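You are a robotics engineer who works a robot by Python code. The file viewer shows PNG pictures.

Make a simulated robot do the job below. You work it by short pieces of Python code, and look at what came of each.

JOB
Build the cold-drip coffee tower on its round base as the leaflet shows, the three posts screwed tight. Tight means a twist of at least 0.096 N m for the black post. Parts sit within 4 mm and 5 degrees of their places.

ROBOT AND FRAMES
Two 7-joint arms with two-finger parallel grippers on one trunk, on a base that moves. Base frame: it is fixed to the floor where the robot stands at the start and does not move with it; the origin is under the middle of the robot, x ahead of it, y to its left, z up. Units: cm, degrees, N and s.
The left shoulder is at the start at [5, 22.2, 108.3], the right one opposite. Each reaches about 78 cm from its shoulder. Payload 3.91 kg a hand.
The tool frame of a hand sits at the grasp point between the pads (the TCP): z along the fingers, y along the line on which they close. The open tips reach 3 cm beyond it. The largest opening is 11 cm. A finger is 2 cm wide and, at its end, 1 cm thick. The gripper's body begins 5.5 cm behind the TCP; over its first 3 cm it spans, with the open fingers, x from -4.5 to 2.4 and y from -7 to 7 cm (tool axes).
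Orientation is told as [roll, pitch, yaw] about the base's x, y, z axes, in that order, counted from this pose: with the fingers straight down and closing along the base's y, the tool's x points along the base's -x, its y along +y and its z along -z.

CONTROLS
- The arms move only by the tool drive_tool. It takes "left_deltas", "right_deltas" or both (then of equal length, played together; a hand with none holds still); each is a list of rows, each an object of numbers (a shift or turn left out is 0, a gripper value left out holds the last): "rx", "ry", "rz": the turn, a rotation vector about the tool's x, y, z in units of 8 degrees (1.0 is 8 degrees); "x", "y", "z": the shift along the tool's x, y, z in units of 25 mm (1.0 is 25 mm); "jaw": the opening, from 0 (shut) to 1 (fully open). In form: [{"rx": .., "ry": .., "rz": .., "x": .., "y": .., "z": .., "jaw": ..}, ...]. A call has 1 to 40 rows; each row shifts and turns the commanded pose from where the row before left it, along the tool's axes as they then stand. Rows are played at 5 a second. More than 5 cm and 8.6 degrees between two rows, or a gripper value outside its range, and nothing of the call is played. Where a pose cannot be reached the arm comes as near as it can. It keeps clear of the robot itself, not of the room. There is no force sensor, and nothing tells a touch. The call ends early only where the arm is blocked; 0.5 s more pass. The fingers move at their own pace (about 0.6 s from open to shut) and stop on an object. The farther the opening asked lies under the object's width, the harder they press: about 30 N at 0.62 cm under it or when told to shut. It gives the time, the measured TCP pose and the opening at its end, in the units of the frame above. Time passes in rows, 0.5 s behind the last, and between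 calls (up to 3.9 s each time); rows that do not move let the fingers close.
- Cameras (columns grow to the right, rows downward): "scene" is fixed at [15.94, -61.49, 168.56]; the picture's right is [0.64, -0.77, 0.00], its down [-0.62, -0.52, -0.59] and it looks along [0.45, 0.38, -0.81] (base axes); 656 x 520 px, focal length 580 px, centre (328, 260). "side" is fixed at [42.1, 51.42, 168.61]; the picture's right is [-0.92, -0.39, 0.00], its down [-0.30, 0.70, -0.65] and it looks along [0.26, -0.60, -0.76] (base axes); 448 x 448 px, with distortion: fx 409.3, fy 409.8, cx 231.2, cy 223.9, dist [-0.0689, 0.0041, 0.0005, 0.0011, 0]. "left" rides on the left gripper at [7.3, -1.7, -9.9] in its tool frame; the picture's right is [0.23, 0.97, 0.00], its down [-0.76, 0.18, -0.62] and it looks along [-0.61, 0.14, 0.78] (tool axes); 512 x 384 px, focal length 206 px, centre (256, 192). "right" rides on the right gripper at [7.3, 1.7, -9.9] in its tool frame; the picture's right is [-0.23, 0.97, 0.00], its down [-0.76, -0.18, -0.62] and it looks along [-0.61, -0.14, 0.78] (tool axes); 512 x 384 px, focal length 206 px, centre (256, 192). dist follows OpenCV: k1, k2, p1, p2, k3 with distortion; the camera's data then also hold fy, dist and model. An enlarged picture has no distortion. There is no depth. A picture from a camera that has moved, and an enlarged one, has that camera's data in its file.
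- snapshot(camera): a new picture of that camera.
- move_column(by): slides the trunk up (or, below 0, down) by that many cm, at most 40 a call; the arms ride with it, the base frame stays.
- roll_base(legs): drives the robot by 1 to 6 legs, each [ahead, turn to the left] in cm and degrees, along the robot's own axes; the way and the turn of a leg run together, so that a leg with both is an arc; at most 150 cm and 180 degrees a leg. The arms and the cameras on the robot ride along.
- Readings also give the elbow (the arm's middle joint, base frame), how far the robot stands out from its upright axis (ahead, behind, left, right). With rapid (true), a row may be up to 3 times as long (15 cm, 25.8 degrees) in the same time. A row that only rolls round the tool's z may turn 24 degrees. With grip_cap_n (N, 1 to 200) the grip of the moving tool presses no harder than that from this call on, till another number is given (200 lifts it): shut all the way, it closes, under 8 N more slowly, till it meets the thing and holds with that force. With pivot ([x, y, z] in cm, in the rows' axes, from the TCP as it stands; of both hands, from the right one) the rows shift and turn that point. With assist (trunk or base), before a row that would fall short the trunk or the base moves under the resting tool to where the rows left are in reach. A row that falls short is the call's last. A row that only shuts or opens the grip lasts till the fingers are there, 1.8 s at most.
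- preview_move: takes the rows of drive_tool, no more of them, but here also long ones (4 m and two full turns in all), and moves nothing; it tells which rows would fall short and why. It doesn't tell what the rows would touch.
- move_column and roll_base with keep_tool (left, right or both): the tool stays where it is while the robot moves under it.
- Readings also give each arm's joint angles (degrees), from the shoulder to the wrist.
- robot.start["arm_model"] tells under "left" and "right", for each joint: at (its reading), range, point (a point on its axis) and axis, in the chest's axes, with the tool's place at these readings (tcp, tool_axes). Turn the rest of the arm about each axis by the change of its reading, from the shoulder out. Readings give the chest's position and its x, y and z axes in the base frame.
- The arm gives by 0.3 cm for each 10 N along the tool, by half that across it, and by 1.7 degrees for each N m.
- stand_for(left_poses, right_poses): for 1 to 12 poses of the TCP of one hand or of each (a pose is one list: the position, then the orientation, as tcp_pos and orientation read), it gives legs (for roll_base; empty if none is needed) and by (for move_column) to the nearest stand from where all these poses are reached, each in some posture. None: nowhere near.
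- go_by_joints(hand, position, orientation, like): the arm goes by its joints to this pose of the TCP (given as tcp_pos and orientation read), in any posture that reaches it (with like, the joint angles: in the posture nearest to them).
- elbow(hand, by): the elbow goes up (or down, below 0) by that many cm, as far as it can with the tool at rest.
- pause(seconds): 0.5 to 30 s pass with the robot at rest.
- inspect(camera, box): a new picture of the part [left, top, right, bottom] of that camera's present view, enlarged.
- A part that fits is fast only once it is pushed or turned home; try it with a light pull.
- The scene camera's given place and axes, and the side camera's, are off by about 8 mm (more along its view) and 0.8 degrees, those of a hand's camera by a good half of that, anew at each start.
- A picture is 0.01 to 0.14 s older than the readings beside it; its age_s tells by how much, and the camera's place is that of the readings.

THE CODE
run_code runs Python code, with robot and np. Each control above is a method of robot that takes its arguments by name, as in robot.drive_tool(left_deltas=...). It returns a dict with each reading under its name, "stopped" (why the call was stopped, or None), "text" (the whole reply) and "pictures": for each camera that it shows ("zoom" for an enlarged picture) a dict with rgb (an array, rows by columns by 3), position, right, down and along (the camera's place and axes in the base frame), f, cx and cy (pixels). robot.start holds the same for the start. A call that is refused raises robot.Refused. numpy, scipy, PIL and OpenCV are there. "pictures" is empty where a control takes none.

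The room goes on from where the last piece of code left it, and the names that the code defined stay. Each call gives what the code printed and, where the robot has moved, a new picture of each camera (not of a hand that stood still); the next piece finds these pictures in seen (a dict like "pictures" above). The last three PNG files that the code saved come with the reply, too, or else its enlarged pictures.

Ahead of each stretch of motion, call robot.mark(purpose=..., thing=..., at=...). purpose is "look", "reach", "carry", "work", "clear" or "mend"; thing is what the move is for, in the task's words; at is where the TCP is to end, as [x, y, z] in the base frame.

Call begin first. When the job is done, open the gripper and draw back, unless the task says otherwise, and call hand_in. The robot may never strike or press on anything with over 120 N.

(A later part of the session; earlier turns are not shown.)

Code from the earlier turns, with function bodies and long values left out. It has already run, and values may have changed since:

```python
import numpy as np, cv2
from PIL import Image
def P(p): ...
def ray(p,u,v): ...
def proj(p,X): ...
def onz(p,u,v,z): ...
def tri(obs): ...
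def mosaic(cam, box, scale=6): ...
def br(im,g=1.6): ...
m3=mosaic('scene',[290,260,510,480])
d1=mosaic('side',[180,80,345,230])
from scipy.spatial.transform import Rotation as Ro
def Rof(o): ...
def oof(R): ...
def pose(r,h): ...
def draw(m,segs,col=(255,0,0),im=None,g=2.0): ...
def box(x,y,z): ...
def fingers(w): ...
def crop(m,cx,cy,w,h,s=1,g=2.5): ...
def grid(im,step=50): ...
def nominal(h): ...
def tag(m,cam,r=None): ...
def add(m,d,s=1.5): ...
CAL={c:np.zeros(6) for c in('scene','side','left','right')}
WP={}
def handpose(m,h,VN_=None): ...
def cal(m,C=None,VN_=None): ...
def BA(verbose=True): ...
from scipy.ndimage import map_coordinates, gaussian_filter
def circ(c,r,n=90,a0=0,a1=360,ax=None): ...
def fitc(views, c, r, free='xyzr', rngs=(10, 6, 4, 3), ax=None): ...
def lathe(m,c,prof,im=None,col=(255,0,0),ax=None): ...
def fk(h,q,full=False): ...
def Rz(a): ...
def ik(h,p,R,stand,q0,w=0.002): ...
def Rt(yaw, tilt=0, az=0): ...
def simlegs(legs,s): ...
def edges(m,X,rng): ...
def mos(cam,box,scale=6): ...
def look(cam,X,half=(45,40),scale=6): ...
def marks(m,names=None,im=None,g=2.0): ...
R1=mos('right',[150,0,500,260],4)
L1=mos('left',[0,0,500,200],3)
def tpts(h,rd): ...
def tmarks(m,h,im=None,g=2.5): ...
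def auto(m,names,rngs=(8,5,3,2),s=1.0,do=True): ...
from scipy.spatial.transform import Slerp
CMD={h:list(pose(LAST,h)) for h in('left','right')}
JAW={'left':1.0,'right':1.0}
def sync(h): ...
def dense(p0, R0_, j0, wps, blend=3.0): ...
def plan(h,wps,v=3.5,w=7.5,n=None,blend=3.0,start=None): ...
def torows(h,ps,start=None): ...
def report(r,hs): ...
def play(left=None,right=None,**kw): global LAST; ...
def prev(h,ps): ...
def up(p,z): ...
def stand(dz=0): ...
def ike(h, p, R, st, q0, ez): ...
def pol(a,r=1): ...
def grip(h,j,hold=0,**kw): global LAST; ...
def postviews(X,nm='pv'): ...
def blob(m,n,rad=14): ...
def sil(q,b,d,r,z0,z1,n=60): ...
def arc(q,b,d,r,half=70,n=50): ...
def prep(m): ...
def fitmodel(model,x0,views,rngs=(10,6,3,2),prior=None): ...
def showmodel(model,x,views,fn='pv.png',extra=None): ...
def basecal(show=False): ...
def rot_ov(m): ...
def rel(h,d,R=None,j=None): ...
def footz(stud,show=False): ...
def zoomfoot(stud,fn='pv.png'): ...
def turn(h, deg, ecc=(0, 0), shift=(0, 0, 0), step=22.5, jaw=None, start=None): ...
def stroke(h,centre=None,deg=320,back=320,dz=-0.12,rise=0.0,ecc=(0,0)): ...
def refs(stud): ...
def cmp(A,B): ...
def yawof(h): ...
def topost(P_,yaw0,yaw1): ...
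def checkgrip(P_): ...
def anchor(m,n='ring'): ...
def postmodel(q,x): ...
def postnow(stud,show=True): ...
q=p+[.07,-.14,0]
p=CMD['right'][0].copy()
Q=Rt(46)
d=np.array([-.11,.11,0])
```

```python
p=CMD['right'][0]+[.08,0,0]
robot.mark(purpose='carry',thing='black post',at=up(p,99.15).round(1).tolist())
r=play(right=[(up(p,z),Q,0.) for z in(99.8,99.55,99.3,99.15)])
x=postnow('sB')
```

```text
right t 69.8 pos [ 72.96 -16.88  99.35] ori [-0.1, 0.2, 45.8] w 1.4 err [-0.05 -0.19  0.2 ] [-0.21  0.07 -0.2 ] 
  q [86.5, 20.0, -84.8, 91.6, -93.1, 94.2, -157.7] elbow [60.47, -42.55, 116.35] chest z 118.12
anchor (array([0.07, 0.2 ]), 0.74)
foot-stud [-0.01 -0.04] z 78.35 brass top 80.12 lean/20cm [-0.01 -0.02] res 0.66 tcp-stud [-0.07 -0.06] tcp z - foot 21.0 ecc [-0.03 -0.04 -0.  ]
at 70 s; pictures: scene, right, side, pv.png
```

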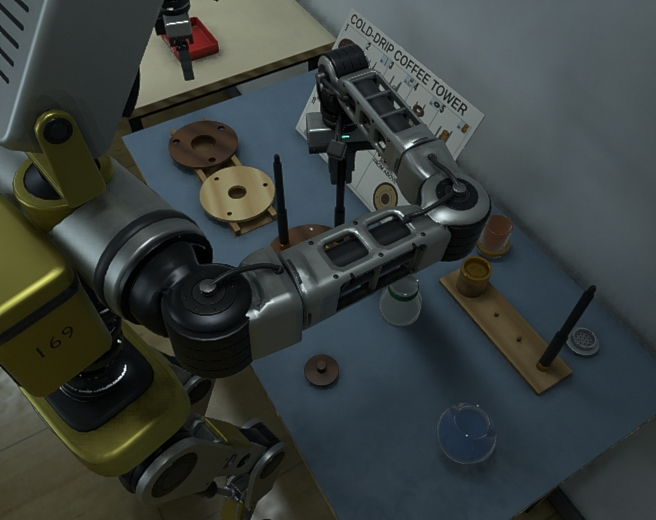

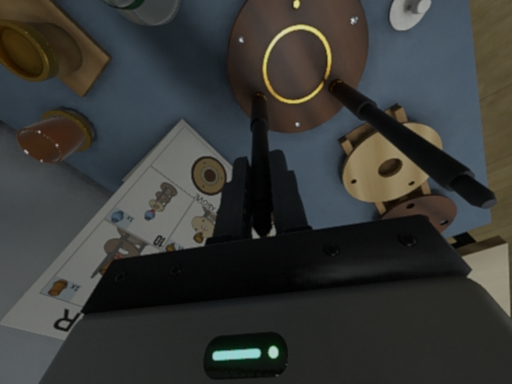

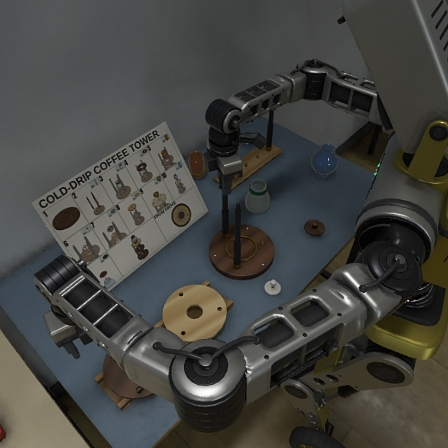

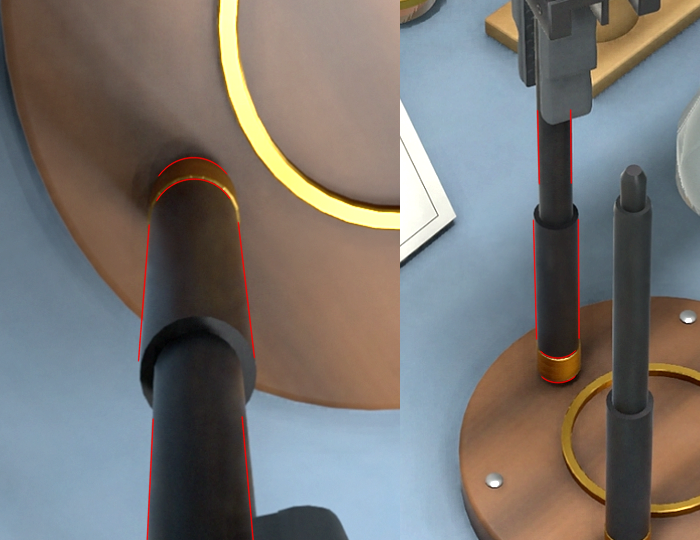

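```python
robot.mark(purpose='work',thing='black post',at=CMD['right'][0].round(1).tolist())
r=play(right=turn('right',316,(0,0),(0.03,0.03,-0.11),24),rapid=True)
h0=footz('sB');print('brass top',h0)
assert h0<80.06
for k in range(3):
    r=play(right=stroke('right',None,deg=316,back=316,dz=-0.11,rise=0.15 if k==0 else 0),rapid=True)
    h1=footz('sB');print('brass top',h1)
    if h0-h1<0.06: break
    h0=h1
zoomfoot('sB')
```

```text
right t 73.2 pos [ 73.01 -16.79  99.2 ] ori [0.0, 0.1, 89.7] w 1.4 err [-0.03 -0.13  0.16] [-0.1  0.  -0.3] 
  q [79.4, 18.7, -75.7, 91.4, -100.0, 101.1, 157.6] elbow [60.07, -41.78, 113.05] chest z 118.11
brass top 80.01
right t 81.0 pos [ 72.96 -16.59  98.98] ori [0.0, -0.2, 89.9] w 1.39 err [-0.08  0.07 -0.1 ] [ 0.2 -0.  -0.1] 
  q [79.3, 18.9, -76.1, 91.6, -99.9, 100.3, 157.5] elbow [60.19, -41.71, 113.25] chest z 118.11
brass top 79.91
right t 88.5 pos [ 73.03 -16.66  98.86] ori [0.0, -0.2, 89.7] w 1.4 err [-0.01 -0.   -0.11] [ 0.2 -0.  -0.3] 
  q [79.3, 19.0, -76.3, 91.8, -99.9, 100.1, 157.7] elbow [60.14, -42.07, 113.26] chest z 118.11
brass top 79.8
right t 95.7 pos [ 72.95 -16.49  98.92] ori [0.0, -0.2, 90.1] w 1.41 err [-0.09  0.17  0.06] [0.2 0.  0.1] 
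  q [79.1, 18.9, -76.2, 91.5, -100.0, 100.2, 157.2] elbow [60.27, -41.81, 113.0] chest z 118.11
brass top 79.69
at 96 s; pictures: scene, right, side, pv.png
```

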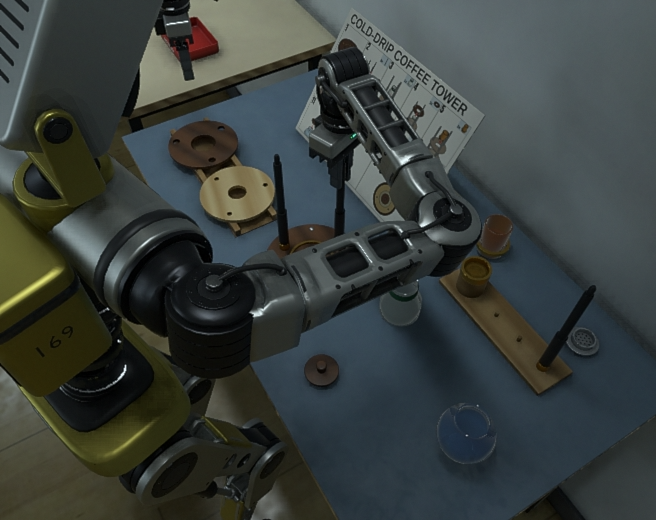

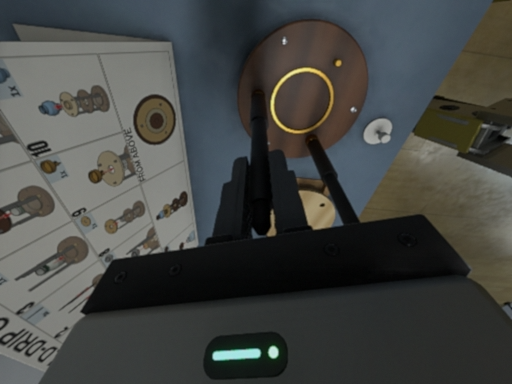

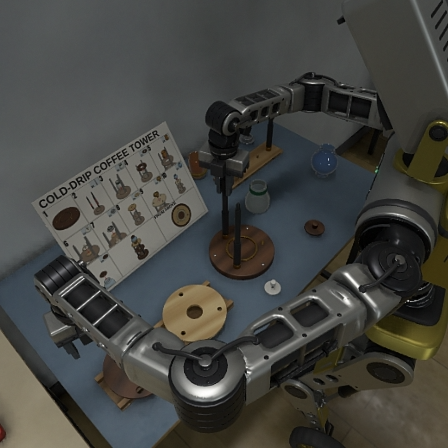

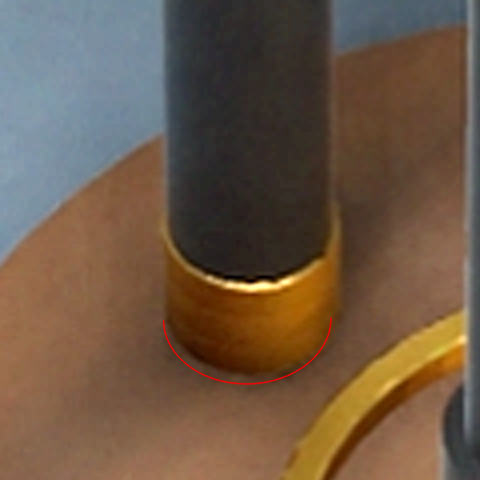

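```python
r=play(right=stroke('right',None,deg=235,back=316,dz=-0.07),rapid=True)
print('brass top',footz('sB'));A=refs('sB')
r=play(right=turn('right',40,step=15))
Bq=refs('sB');cmp(A,Bq);print('brass top',footz('sB'))
```

```text
right t 102.6 pos [ 73.04 -16.65  98.84] ori [0.1, -0.1, 171.1] w 1.41 err [0.   0.01 0.05] [-0.08  0.11  0.1 ] 
  q [81.7, 19.5, -79.7, 91.7, -97.6, 97.7, 76.6] elbow [60.36, -42.31, 114.23] chest z 118.11
brass top 79.61
right t 103.9 pos [ 72.99 -16.75  98.79] ori [0.1, 0.1, 131.1] w 1.42 err [-0.05 -0.09 -0.  ] [-0.14  0.01  0.1 ] 
  q [80.5, 19.2, -78.1, 91.4, -98.9, 99.0, 116.3] elbow [60.35, -42.23, 113.81] chest z 118.11
brass top 79.61
at 104 s; pictures: scene, right, side, pv.png
```

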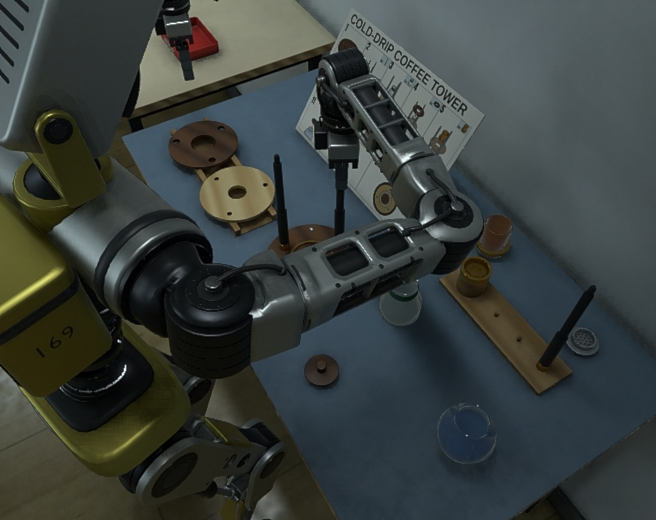

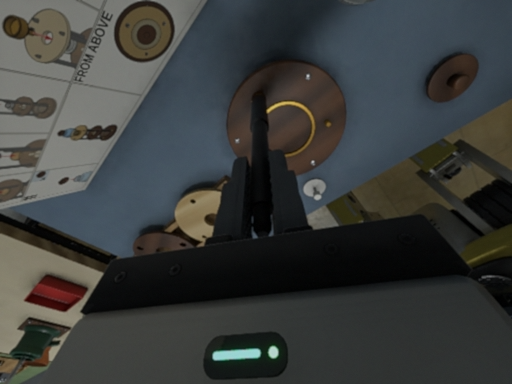

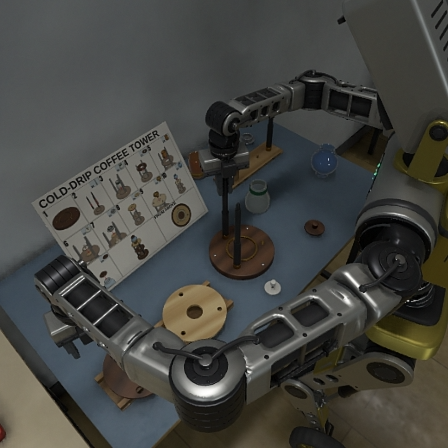

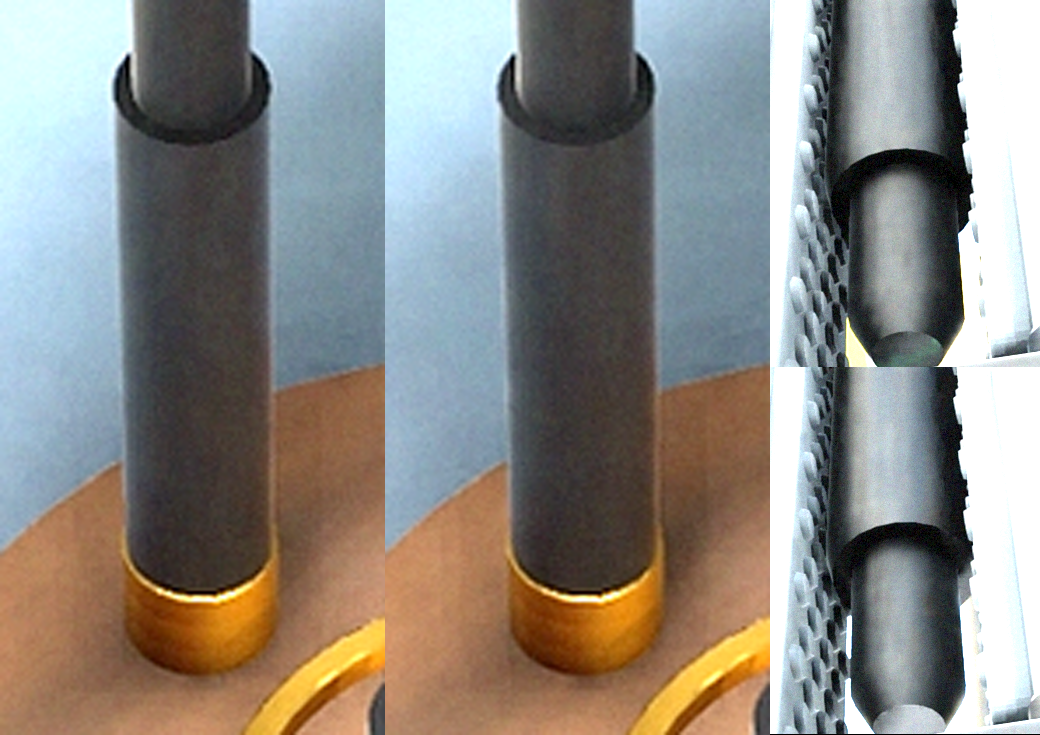

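```python
def hp(x): 
    x=x.astype(float).sum(2);return gaussian_filter(x,0.8)-gaussian_filter(x,3)
def same(A,B): 
    a=hp(A[0])[294:308,217:240];b=hp(B[0])[294:308,217:240];a=a-a.mean(1,keepdims=True);b=b-b.mean(1,keepdims=True)
    return np.corrcoef(a.ravel(),b.ravel())[0,1].round(2)
print('foot texture match',same(A,Bq))
p3=WP['p3']+[-.04,-.02,0]
robot.mark(purpose='clear',thing='black post',at=up(CMD['right'][0],108.5).round(1).tolist())
grip('right',0.3)
pr=topost(p3,yawof('right'),330);print(len(pr))
robot.mark(purpose='reach',thing='black post',at=up(p3,98).round(1).tolist())
r=play(right=pr,rapid=True)
checkgrip(WP['p3'])
```

```text
foot texture match 0.94
right t 104.5 pos [ 73.04 -16.49  98.75] ori [0.1, 0.0, 131.0] w 3.32 err [ 0.    0.17 -0.04] [-0.07  0.08 -0.  ] 
  q [80.4, 19.0, -78.2, 91.3, -98.9, 98.9, 116.6] elbow [60.19, -42.43, 113.76] chest z 118.11
20
right t 108.9 pos [ 75.41 -59.94  97.68] ori [-0.1, 0.2, -30.0] w 4.32 err [-0.11  0.1  -0.32] [0.01 0.22 0.  ] 
  q [81.9, 61.9, -80.9, 67.1, -94.3, 90.6, -148.3] elbow [46.67, -58.92, 116.91] chest z 118.74
post [ 75.5  -59.88] 0.2 in tool [-0.05  0.1  -0.  ]
at 109 s; pictures: scene, right, side, pv.png
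```

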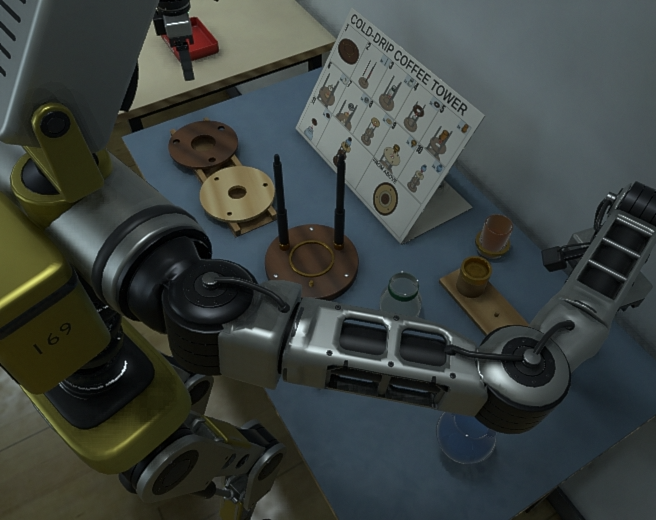

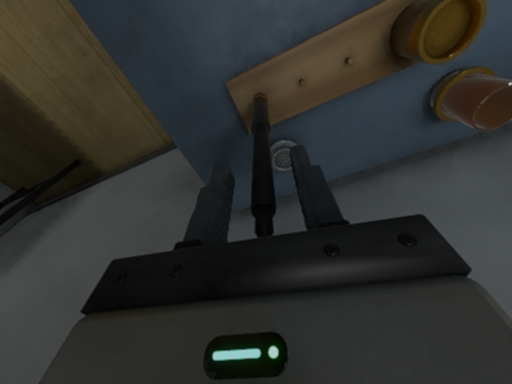

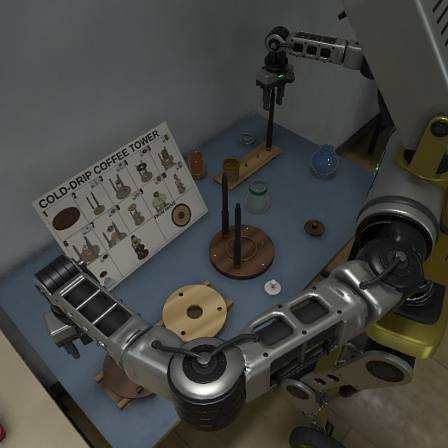

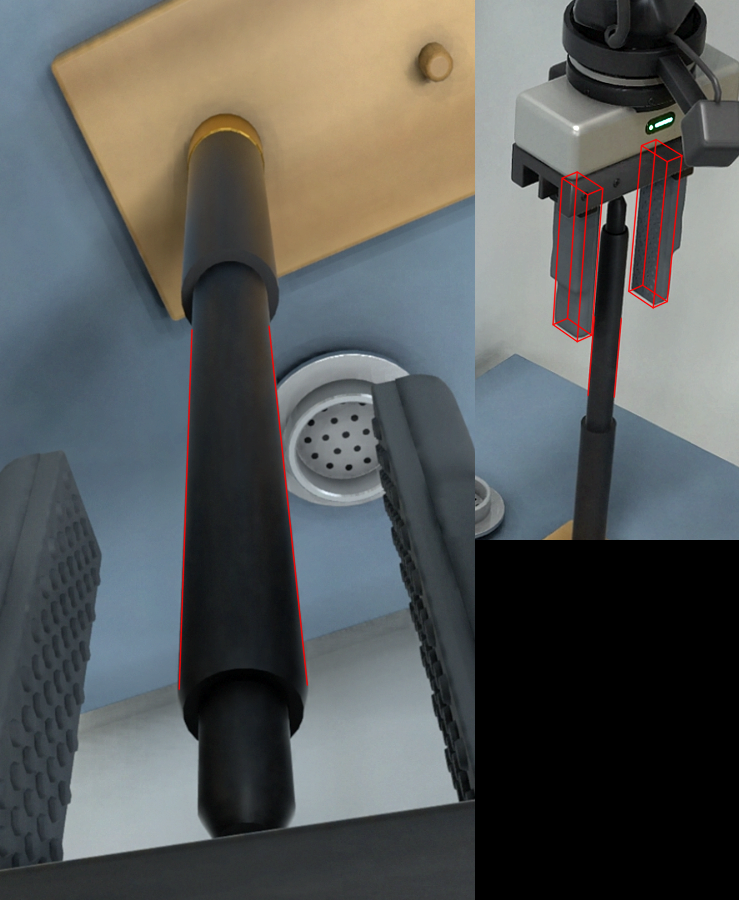

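```python
r=play(right=[(CMD['right'][0],CMD['right'][1],0.3),(CMD['right'][0],CMD['right'][1],0.25),(CMD['right'][0],CMD['right'][1],0.0)])
sC=WP['sC']+[-.04,-.04,0];p=CMD['right'][0]
pr=plan('right',[(up(p,107.5),Rt(-30),None,4),(up([66,-32],107.5),Rt(35),None,8),(up(sC,105),Rt(62),None,2),(up(sC,101.5),Rt(62))])
pr+=[(up(sC,z),Rt(62),0.) for z in(101.1,100.8,100.6,100.5)]
robot.mark(purpose='carry',thing='black post',at=up(sC,100.5).round(1).tolist())
r=play(right=pr)
x=postnow('sC')
```

```text
right t 110.1 pos [ 75.41 -59.94  97.69] ori [-0.1, 0.2, -30.0] w 1.41 err [-0.11  0.1  -0.31] [0.01 0.22 0.  ] 
  q [81.9, 61.9, -80.9, 67.1, -94.2, 90.6, -148.3] elbow [46.67, -58.92, 116.91] chest z 118.74
right t 115.1 pos [ 62.54 -18.58 100.34] ori [0.1, 0.0, 62.0] w 1.41 err [ 0.05  0.07 -0.16] [0.05 0.09 0.  ] 
  q [87.2, 29.3, -84.4, 118.5, -89.9, 95.0, -156.0] elbow [58.76, -47.05, 117.04] chest z 118.04
anchor (array([0.05, 0.02]), 0.73)
foot-stud [0.05 0.28] z 79.54 brass top 81.01 lean/20cm [ 0.1  -0.07] res 0.76 tcp-stud [0.06 0.05] tcp z - foot 20.8 ecc [-0.18 -0.01 -0.  ]
at 115 s; pictures: scene, right, side, pv.png
```

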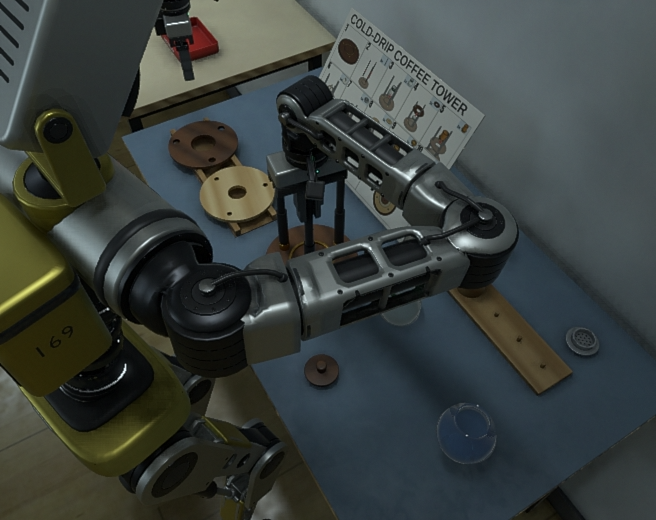

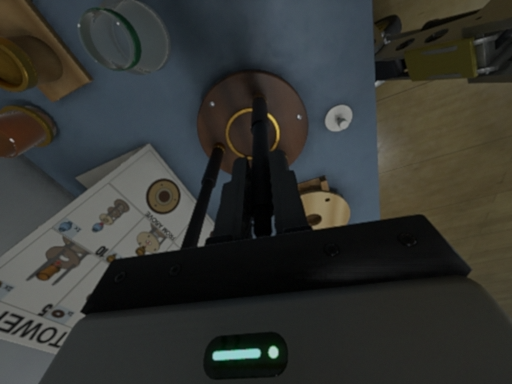

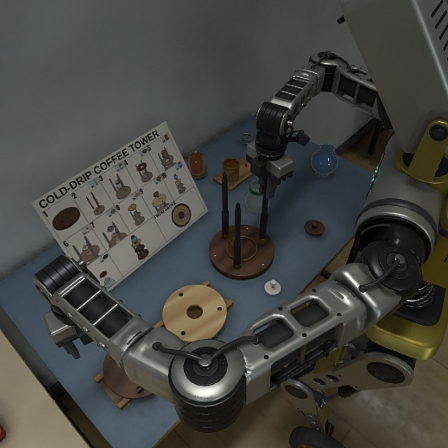

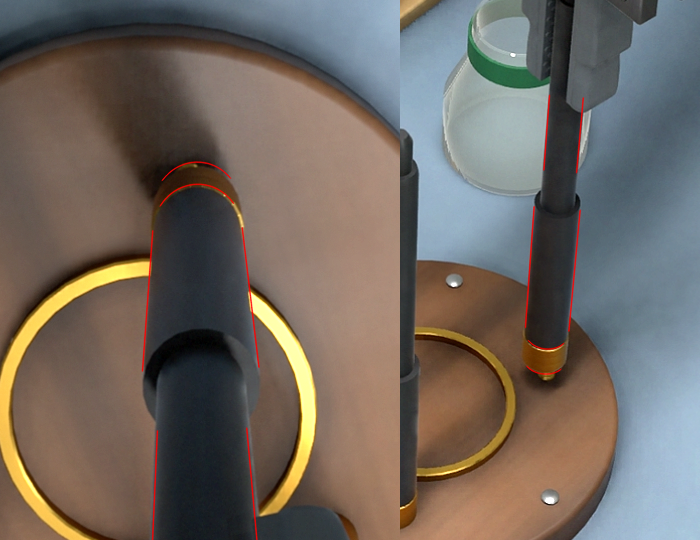

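```python
Q=Rt(62);p=CMD['right'][0].copy();q=p+[-.05,-.26,0]
r=play(right=[(up((p+q)/2,100.4),Q,0.),(up(q,100.2),Q,0.),(up(q,100.0),Q,0.),(up(q,99.8),Q,0.)])
x=postnow('sC')
```

```text
right t 116.2 pos [ 62.55 -18.84  99.7 ] ori [0.2, 0.1, 62.0] w 1.41 err [ 0.11  0.07 -0.1 ] [ 0.01  0.22 -0.  ] 
  q [86.4, 30.0, -85.0, 118.8, -90.9, 94.4, -156.5] elbow [58.24, -47.25, 116.39] chest z 118.04
anchor (array([ 0.03, -0.06]), 0.72)
foot-stud [ 0.02 -0.08] z 78.81 brass top 80.71 lean/20cm [ 0.12 -0.05] res 0.71 tcp-stud [ 0.06 -0.29] tcp z - foot 20.89 ecc [-0.19 -0.   -0.  ]
at 116 s; pictures: scene, right, side, pv.png
```

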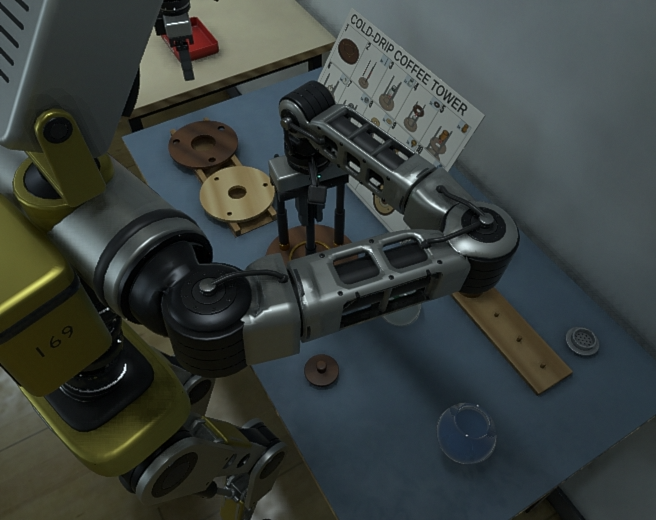

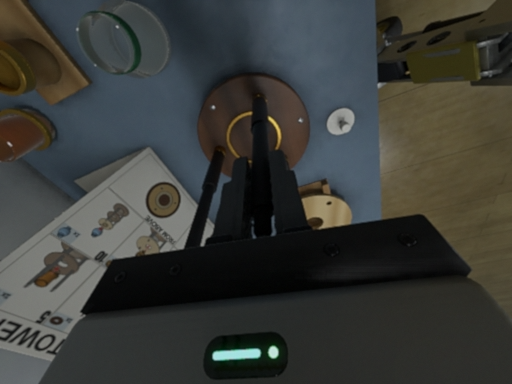

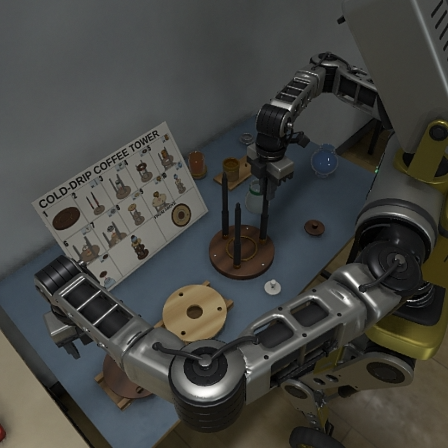

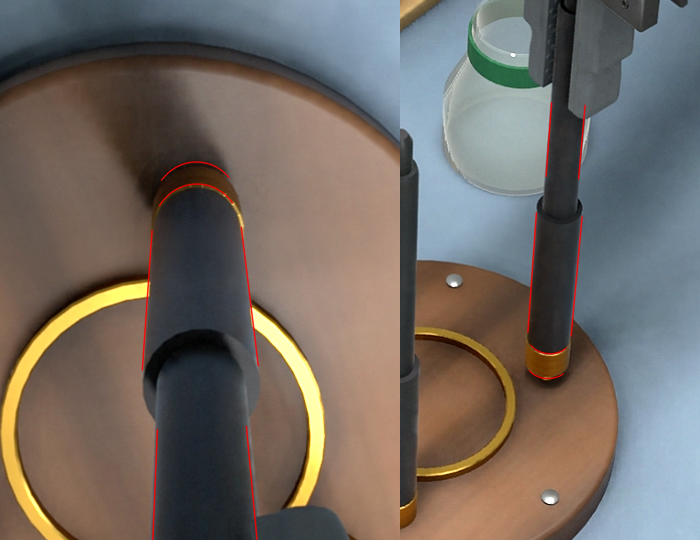

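```python
q=CMD['right'][0]+[-.06,.09,0]
r=play(right=[(up(q,z),Q,0.) for z in(99.6,99.35,99.15,99.05)])
h0=footz('sC');print('brass top',h0);assert h0<80.25
robot.mark(purpose='work',thing='black post',at=CMD['right'][0].round(1).tolist())
r=play(right=turn('right',316,(-0.18,0),(0,0,-0.11),24),rapid=True)
h1=footz('sC');print('brass top',h1);assert h0-h1>0.06;h0=h1
cen=(CMD['right'][0]+CMD['right'][1]@[-.18,0,0])[:2];print(cen,WP['sC'])
for k in range(3):
    r=play(right=stroke('right',(cen+WP['sC'][:2]-.04)/2 if k==0 else None,deg=316,back=316,dz=-0.11,rise=0.15 if k==0 else 0),rapid=True)
    h1=footz('sC');print('brass top',h1)
    if h0-h1<0.06: break
    h0=h1
zoomfoot('sC')
```

```text
right t 117.1 pos [ 62.28 -18.83  99.16] ori [0.1, 0.3, 62.0] w 1.41 err [-0.1  -0.01  0.11] [-0.22  0.23 -0.  ] 
  q [85.9, 29.7, -85.6, 118.9, -91.7, 94.2, -156.1] elbow [58.34, -47.24, 116.28] chest z 118.06
brass top 80.12
right t 120.6 pos [ 62.46 -18.72  99.01] ori [0.0, 0.3, 105.6] w 1.41 err [-0.05  0.11  0.07] [-0.29 -0.08 -0.4 ] 
  q [79.9, 29.0, -79.5, 118.7, -95.2, 99.4, 159.7] elbow [58.41, -46.66, 113.92] chest z 117.94
brass top 80.0
[ 62.46080995 -18.65811522] [ 62.52630507 -18.60704578  79.01344456]
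right t 127.9 pos [ 62.36 -18.72  98.86] ori [-0.1, 0.0, 105.9] w 1.41 err [-0.11 -0.07 -0.12] [ 0.03 -0.1  -0.1 ] 
  q [78.6, 28.9, -78.8, 119.0, -96.1, 99.5, 159.6] elbow [58.46, -46.88, 112.87] chest z 118.13
brass top 79.91
right t 135.2 pos [ 62.42 -18.56  98.76] ori [0.1, -0.1, 105.8] w 1.41 err [-0.05  0.09 -0.11] [ 0.07  0.12 -0.2 ] 
  q [77.7, 28.7, -79.1, 118.7, -97.0, 99.3, 159.4] elbow [58.01, -46.94, 113.36] chest z 118.55
brass top 79.8
right t 142.4 pos [ 62.49 -18.49  98.64] ori [0.1, -0.1, 105.7] w 1.41 err [ 0.02  0.16 -0.12] [ 0.07  0.12 -0.3 ] 
  q [78.1, 28.7, -78.9, 118.8, -96.5, 99.5, 159.6] elbow [57.91, -46.6, 113.28] chest z 118.21
brass top 79.68
at 142 s; pictures: scene, right, side, pv.png
```

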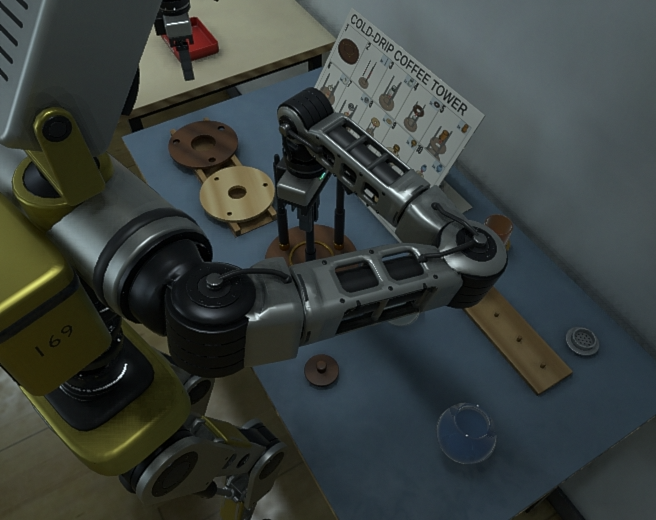

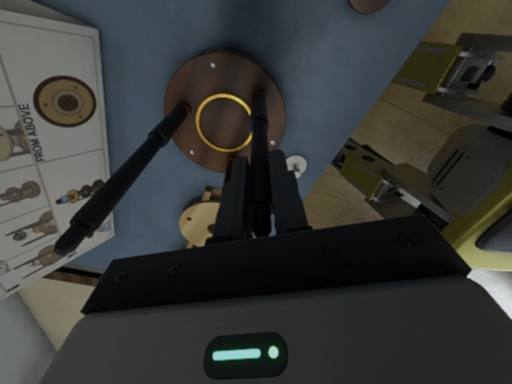

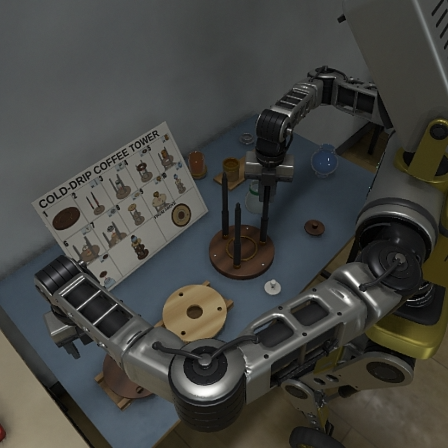

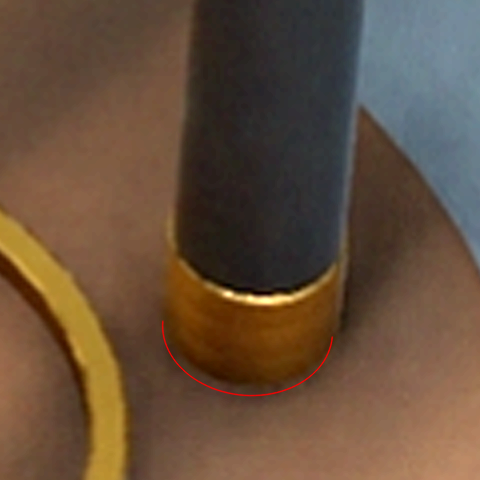

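```python
A0=refs('sC')
r=play(right=stroke('right',None,deg=235,back=316,dz=-0.07),rapid=True)
print('brass top',footz('sC'));A=refs('sC')
r=play(right=turn('right',40,step=15))
Bq=refs('sC');cmp(A,Bq);print('brass top',footz('sC'),'match while turning',same(A0,A),'match at the end',same(A,Bq))
# sizes of the jar, from the start pictures
J=WP['jar'];print(J)
prof=[(3.75,0),(3.75,3.6),(2.55,6.8),(2.55,8.0),(2.35,8.0),(2.35,8.8)]
ims=[]
for m in(m3,d1,L1,R1):
    u,v=proj(cal(m),up(J,80))[0];c=crop(m,u,v,360,420,1.3);ims.append(lathe(c,up(J,75.8),prof))
Image.fromarray(np.hstack(ims)).save('jar.png')
```

```text
right t 148.8 pos [ 62.73 -18.71  98.51] ori [0.1, 0.0, -173.1] w 1.41 err [ 0.26 -0.06 -0.18] [-0.1  -0.01 -0.1 ] 
  q [81.2, 29.1, -81.9, 118.6, -95.0, 97.1, 78.6] elbow [58.41, -47.18, 114.28] chest z 118.07
brass top 79.6
right t 150.0 pos [ 62.59 -18.83  98.49] ori [0.1, 0.2, 146.9] w 1.44 err [ 0.12 -0.18 -0.2 ] [-0.19 -0.11 -0.1 ] 
  q [79.8, 29.0, -80.6, 118.7, -95.8, 98.4, 118.7] elbow [58.39, -46.89, 113.54] chest z 118.08
brass top 79.61 match while turning 0.83 match at the end 0.95
[ 69.82711715 -33.99683383  84.5889849 ]
at 150 s; pictures: scene, right, side, pv.png, jar.png
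```

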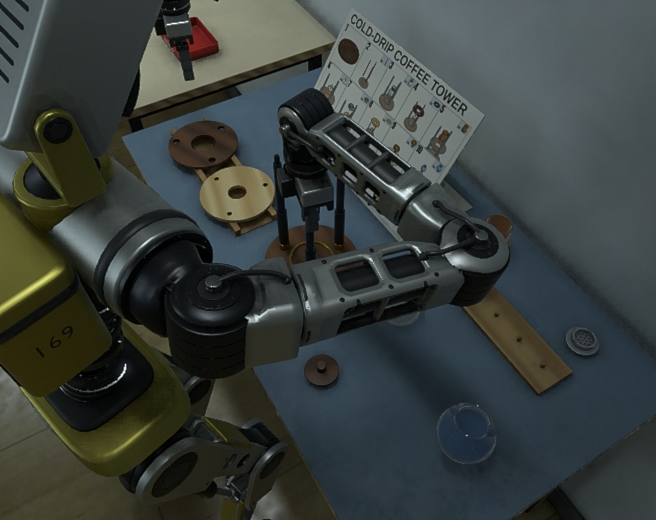

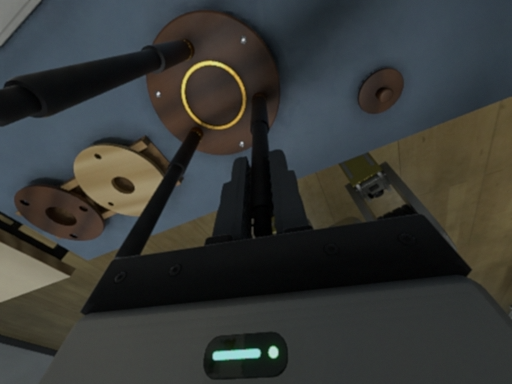

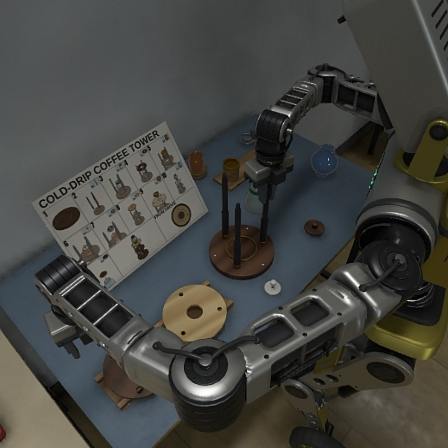

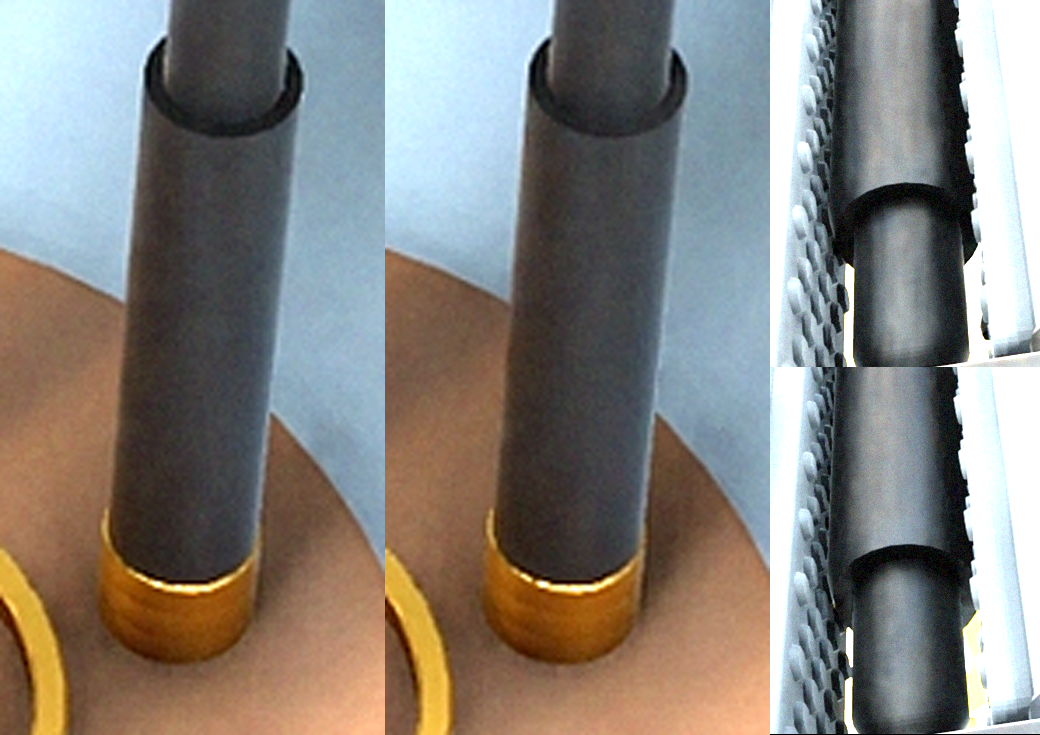

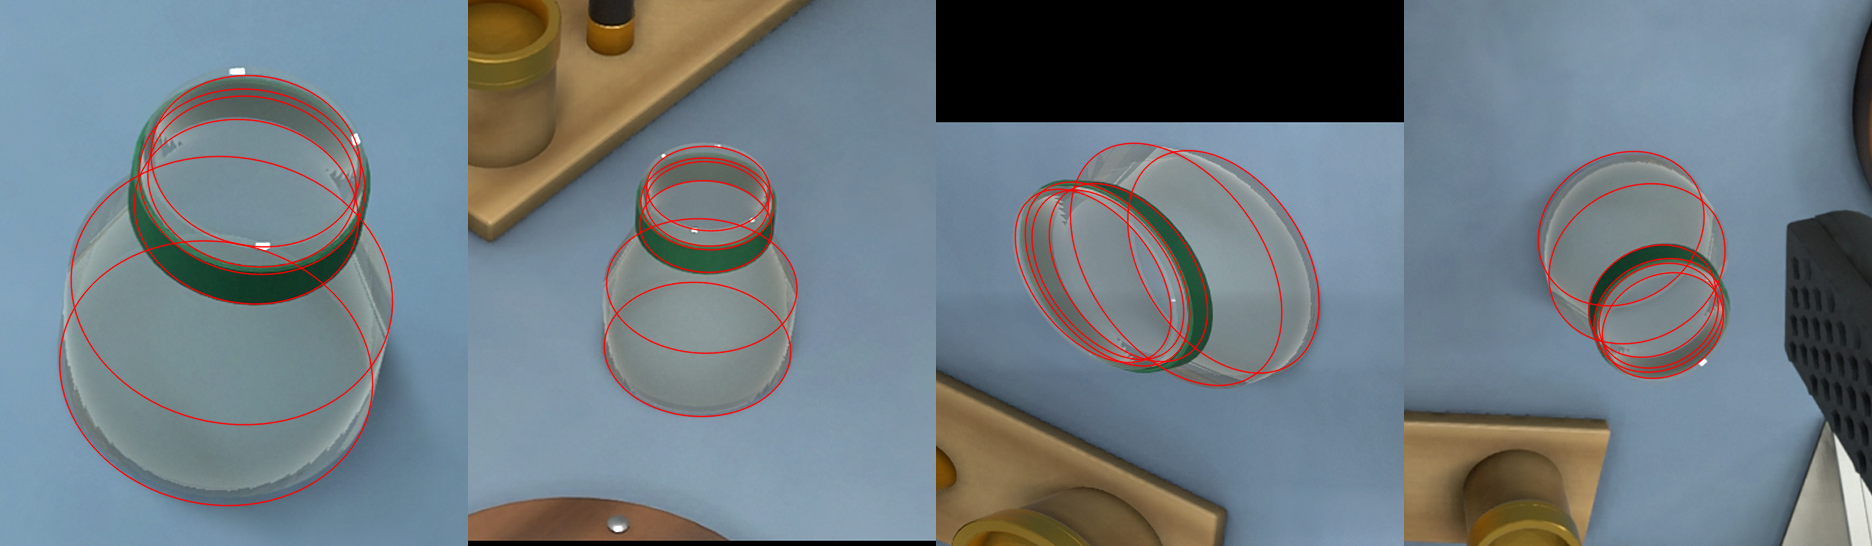

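```python
def bp(x):
    x=x.astype(float)[120:330,170:280].mean(2);return x
a0,a,b=[bp(x[0]) for x in(A0,A,Bq)]
d1_=gaussian_filter(a-a0,1.5);d2_=gaussian_filter(b-a,1.5)
im=np.hstack([np.clip(128+25*(d-np.median(d)),0,255) for d in(d1_,d2_)]).astype(np.uint8)
e=np.hstack([np.clip((x[0][270:320,205:255].astype(float))*2.6,0,255) for x in(A0,A,Bq)]).astype(np.uint8)
im=cv2.resize(im,None,fx=3,fy=3);e=cv2.resize(e,None,fx=7,fy=7,interpolation=cv2.INTER_CUBIC)
Image.fromarray(im).save('d.png');Image.fromarray(e).save('e.png')
```

```text
at 150 s; pictures: d.png, e.png
```

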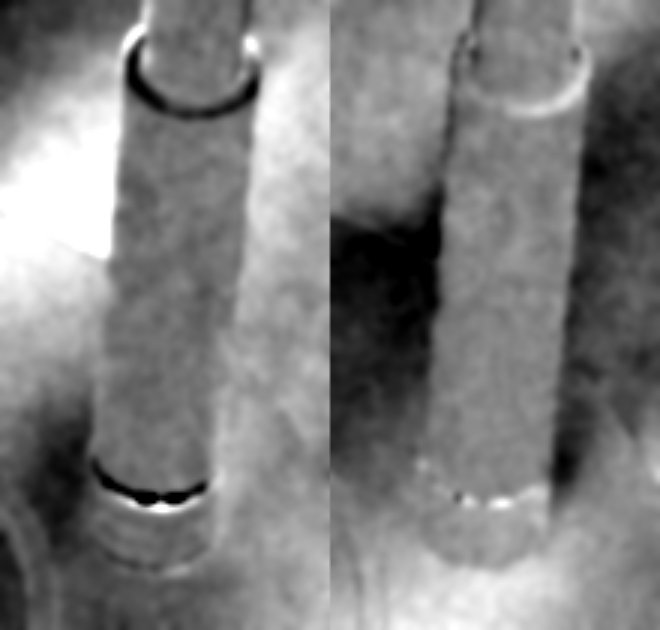

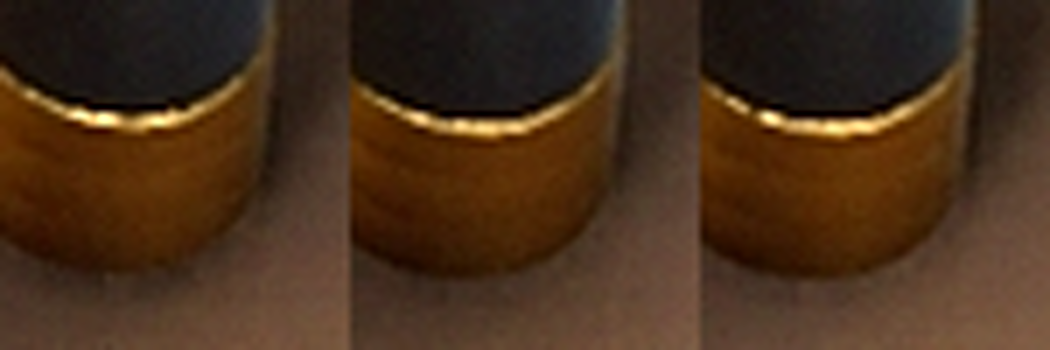

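```python
def boxpts(x,y,z,s=0.4):
    g=[np.linspace(a,b,max(2,int(np.ceil((b-a)/s))+1)) for a,b in(x,y,z)];G=np.stack(np.meshgrid(*g,indexing='ij'),-1)
    k=np.zeros(G.shape[:3],bool);k[[0,-1]]=1;k[:,[0,-1]]=1;k[:,:,[0,-1]]=1;return G[k]
def cylpts(r,z0,z1): return np.vstack([circ([0,0,z],r,40) for z in np.arange(z0,z1+.01,0.6)])
def handpts(h,w):
    s=-1 if h=='left' else 1;D={}
    f=np.vstack([boxpts([-1,1],[w/2,w/2+1.0],[0.8,3]),boxpts([-1.05,1.05],[w/2,w/2+1.3],[-4.3,0.8]),boxpts([-1.2,1.2],[w/2,w/2+1.75],[-5.5,-4.3]),boxpts([-1.2,1.2],[w/2,w/2+1.7],[-6.8,-5.5])])
    D['finger']=np.vstack([f,f*[1,-1,1]]);D['body']=boxpts([-2.35,2.35],[-5.15,5.15],[-10.5,-5.5]);D['bulge']=boxpts([-4.5,-2.3],[-2,2],[-11,-6.3])
    D['wrist']=cylpts(4.1,-23,-10.5)
    t,A=nominal(h);t=t+CAL[h][:3]
    D['cam']=np.vstack([boxpts([-1.3,1.3],[-1.3,1.3],[-2.6,0.2])@A.T+t,np.linspace(t-A[:,2]*1.3,[3.8,0.85*s,-13],12)])
    return D
T0=75.8;C0=np.array([67.25,-14.59,77.8])
OB={}
for k in'ABC':
    S=WP['s'+k];OB['post'+k]=[(S[0],S[1],1.0,77.8,88.3),(S[0],S[1],.72,88.3,100.4),(S[0],S[1],.48,100.4,102.2)]
def ob(n,c,parts): OB[n]=[(c[0],c[1],r_,a,b) for r_,a,b in parts]
ob('base',C0,[(9.25,75,77.8)]);ob('jar',WP['jar'],[(3.75,T0,80),(3.2,80,82),(2.57,82,84.6)]);ob('valve',WP['valve'],[(2.7,T0,83)]);ob('cup',WP['cup'],[(3.3,T0,78.2),(2.7,78,83.3)])
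ob('globe',WP['globe'],[(4.6,T0,84),(2.6,84,86.6)]);ob('lid',WP['lidk'],[(2.9,T0,77),(.9,77,78.7)]);ob('filter',WP['filt'],[(2.25,T0,76.3),(.75,76,79.15)]);ob('sieve',WP['sieve'],[(2.9,T0,76.5),(2.1,76,77.6)])
ob('light',WP['Lc'],[(7.9,77.8,78.65)]);ob('dark',WP['Dc'],[(7.9,77.8,78.65)])
LF=np.array([[82.6,-25.1,76],[95.5,14.8,76],[109.8,10.1,102.3],[96.9,-29.8,102.3]])
def clear(h,ps,skip=(),held=None,w=None,sub=2,lim=2.5):
    best={};p0,Q0=CMD[h];j0=JAW[h];cache={}
    for i,(p,Q,j) in enumerate(ps):
        ww=round(j*11 if w is None else w,1)
        if ww not in cache: cache[ww]=handpts(h,ww)
        D=dict(cache[ww])
        if held is not None: D['held']=held
        for t in np.linspace(0,1,sub+1)[1:]:
            pp=p0+(p-p0)*t;QQ=Slerp([0,1],Ro.from_matrix([Q0,Q]))(t).as_matrix()
            for part,X in D.items():
                X=X@QQ.T+pp;ds={'table':X[:,2].min()-T0}
                for n,cs in OB.items():
                    if n in skip: continue
                    m_=1e9
                    for x,y,r_,a,b in cs:
                        dr=np.hypot(X[:,0]-x,X[:,1]-y)-r_;dz=np.maximum(X[:,2]-b,a-X[:,2])
                        m_=min(m_,np.where((dr>0)&(dz>0),np.hypot(dr,dz),np.maximum(dr,dz)).min())
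                    ds[n]=m_
                e1=LF[1]-LF[0];e2=LF[3]-LF[0];u=np.clip((X-LF[0])@e1/(e1@e1),0,1);v=np.clip((X-LF[0])@e2/(e2@e2),0,1)
                ds['leaflet']=np.linalg.norm(X-(LF[0]+u[:,None]*e1+v[:,None]*e2),axis=1).min()
                for n,d in ds.items():
                    if d<lim and d<best.get((n,part),(9,))[0]: best[(n,part)]=(round(float(d),2),i)
        p0,Q0=p,Q
    print('clearances',sorted(best.items(),key=lambda x:x[1]))
AZ=100.55;RJ=Rt(AZ-180,60,AZ);zj=RJ[:,2]
GJ=up(WP['jar'],83.85);TJ=GJ-1.8*zj
p=CMD['right'][0]
wj=[(up(p,108),Rt(160),0.3,3),([67,-34,107],Rt(225,20,AZ),0.6,8),(TJ-7*zj,RJ,0.64,3),(TJ,RJ,0.64)]
JAW0=JAW['right'];JAW['right']=0.3
pr=plan('right',wj,v=3.5,w=8);print(len(pr));clear('right',pr);prev('right',pr)
TJ2=up(C0,85.85)-1.8*zj
prev('right',pr+[(TJ+[0,0,3],RJ,.64),(TJ2+[0,0,1],RJ,.64),(TJ2,RJ,.64),(TJ2-8*zj,RJ,.64)])
JAW['right']=JAW0
for X in(TJ,TJ2):
    q,e,ps=ike('right',X,RJ,stand(),np.array([60,40,-40,80,-60,80,-30.]),-10);print(q.round(0),round(e,2),ps[3].round(0),ps[5].round(0))
```

```text
24
clearances [(('jar', 'finger'), (0.51, 23)), (('postC', 'finger'), (0.86, 0))]
every row is in reach
every row is in reach
[  59.   52.  -89.   68.  -35.   73. -113.] 0.0 [ 48. -56. 108.] [ 73. -52.  94.]
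[ 66.  41. -98.  91. -40.  44. -93.] 0.0 [ 53. -52. 108.] [ 71. -32.  96.]
at 150 s; pictures: scene, side
```

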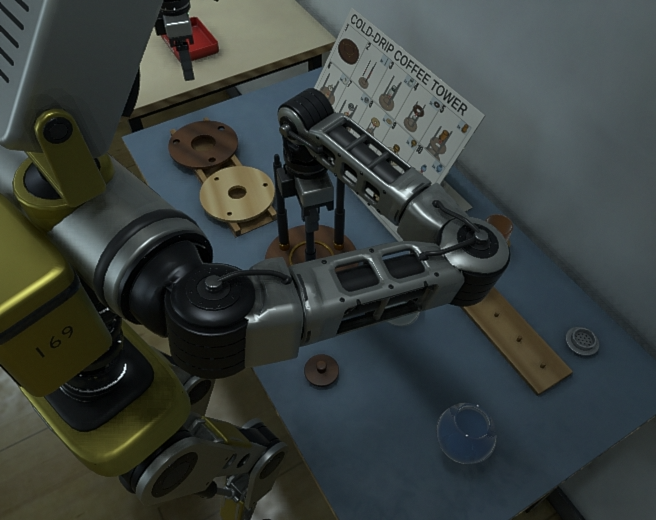

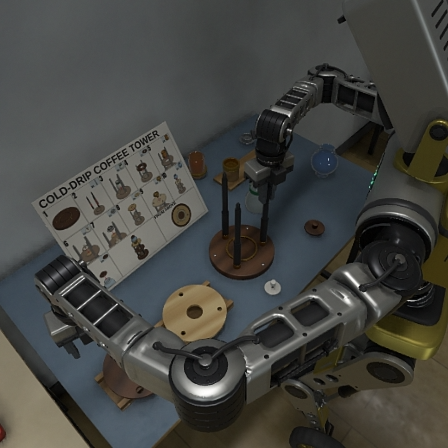

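```python
robot.mark(purpose='clear',thing='black post',at=up(CMD['right'][0],108).round(1).tolist())
grip('right',0.3)
pr=plan('right',wj,v=3.5,w=8)
robot.mark(purpose='reach',thing='glass jar',at=TJ.round(1).tolist())
r=play(right=pr+[pr[-1]])
a=look('right',GJ,(100,90),4);b=look('side',GJ,(40,40));c=look('scene',GJ,(50,50))
prof=[(3.75,0),(2.57,6.8),(2.57,8.0),(2.4,8.8)]
def ov(m,h,objs,g=2.2):
    p,R=handpose(m,h);im=draw(cal(m),[s@R.T+p for s in fingers(m['rd'][h+'_width'])],(0,255,0),g=g)
    for c_,pf in objs: im=lathe(m,c_,pf,im)
    return im
def row(ims,fn='pv.png'):
    H=max(i.shape[0] for i in ims);Image.fromarray(np.hstack([np.pad(i,((0,H-i.shape[0]),(0,0),(0,0))) for i in ims])).save(fn)
row([ov(m,'right',[(up(WP['jar'],T0),prof)]) for m in(a,b,c)])
```

```text
right t 150.6 pos [ 62.45 -18.43  98.45] ori [0.1, 0.1, 146.7] w 3.3 err [-0.02  0.22 -0.24] [-0.14 -0.03 -0.3 ] 
  q [79.7, 28.6, -80.7, 118.7, -96.0, 98.3, 119.1] elbow [58.07, -46.88, 113.66] chest z 118.07
right t 155.8 pos [ 70.   -35.36  84.18] ori [-0.1, 60.2, -79.7] w 7.01 err [-0.11  0.17 -0.57] [ 0.19  0.09 -0.16] 
  q [43.0, 48.9, -60.5, 66.9, -52.4, 80.3, -106.0] elbow [46.12, -54.54, 103.75] chest z 118.44
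at 156 s; pictures: scene, right, side, pv.png
```

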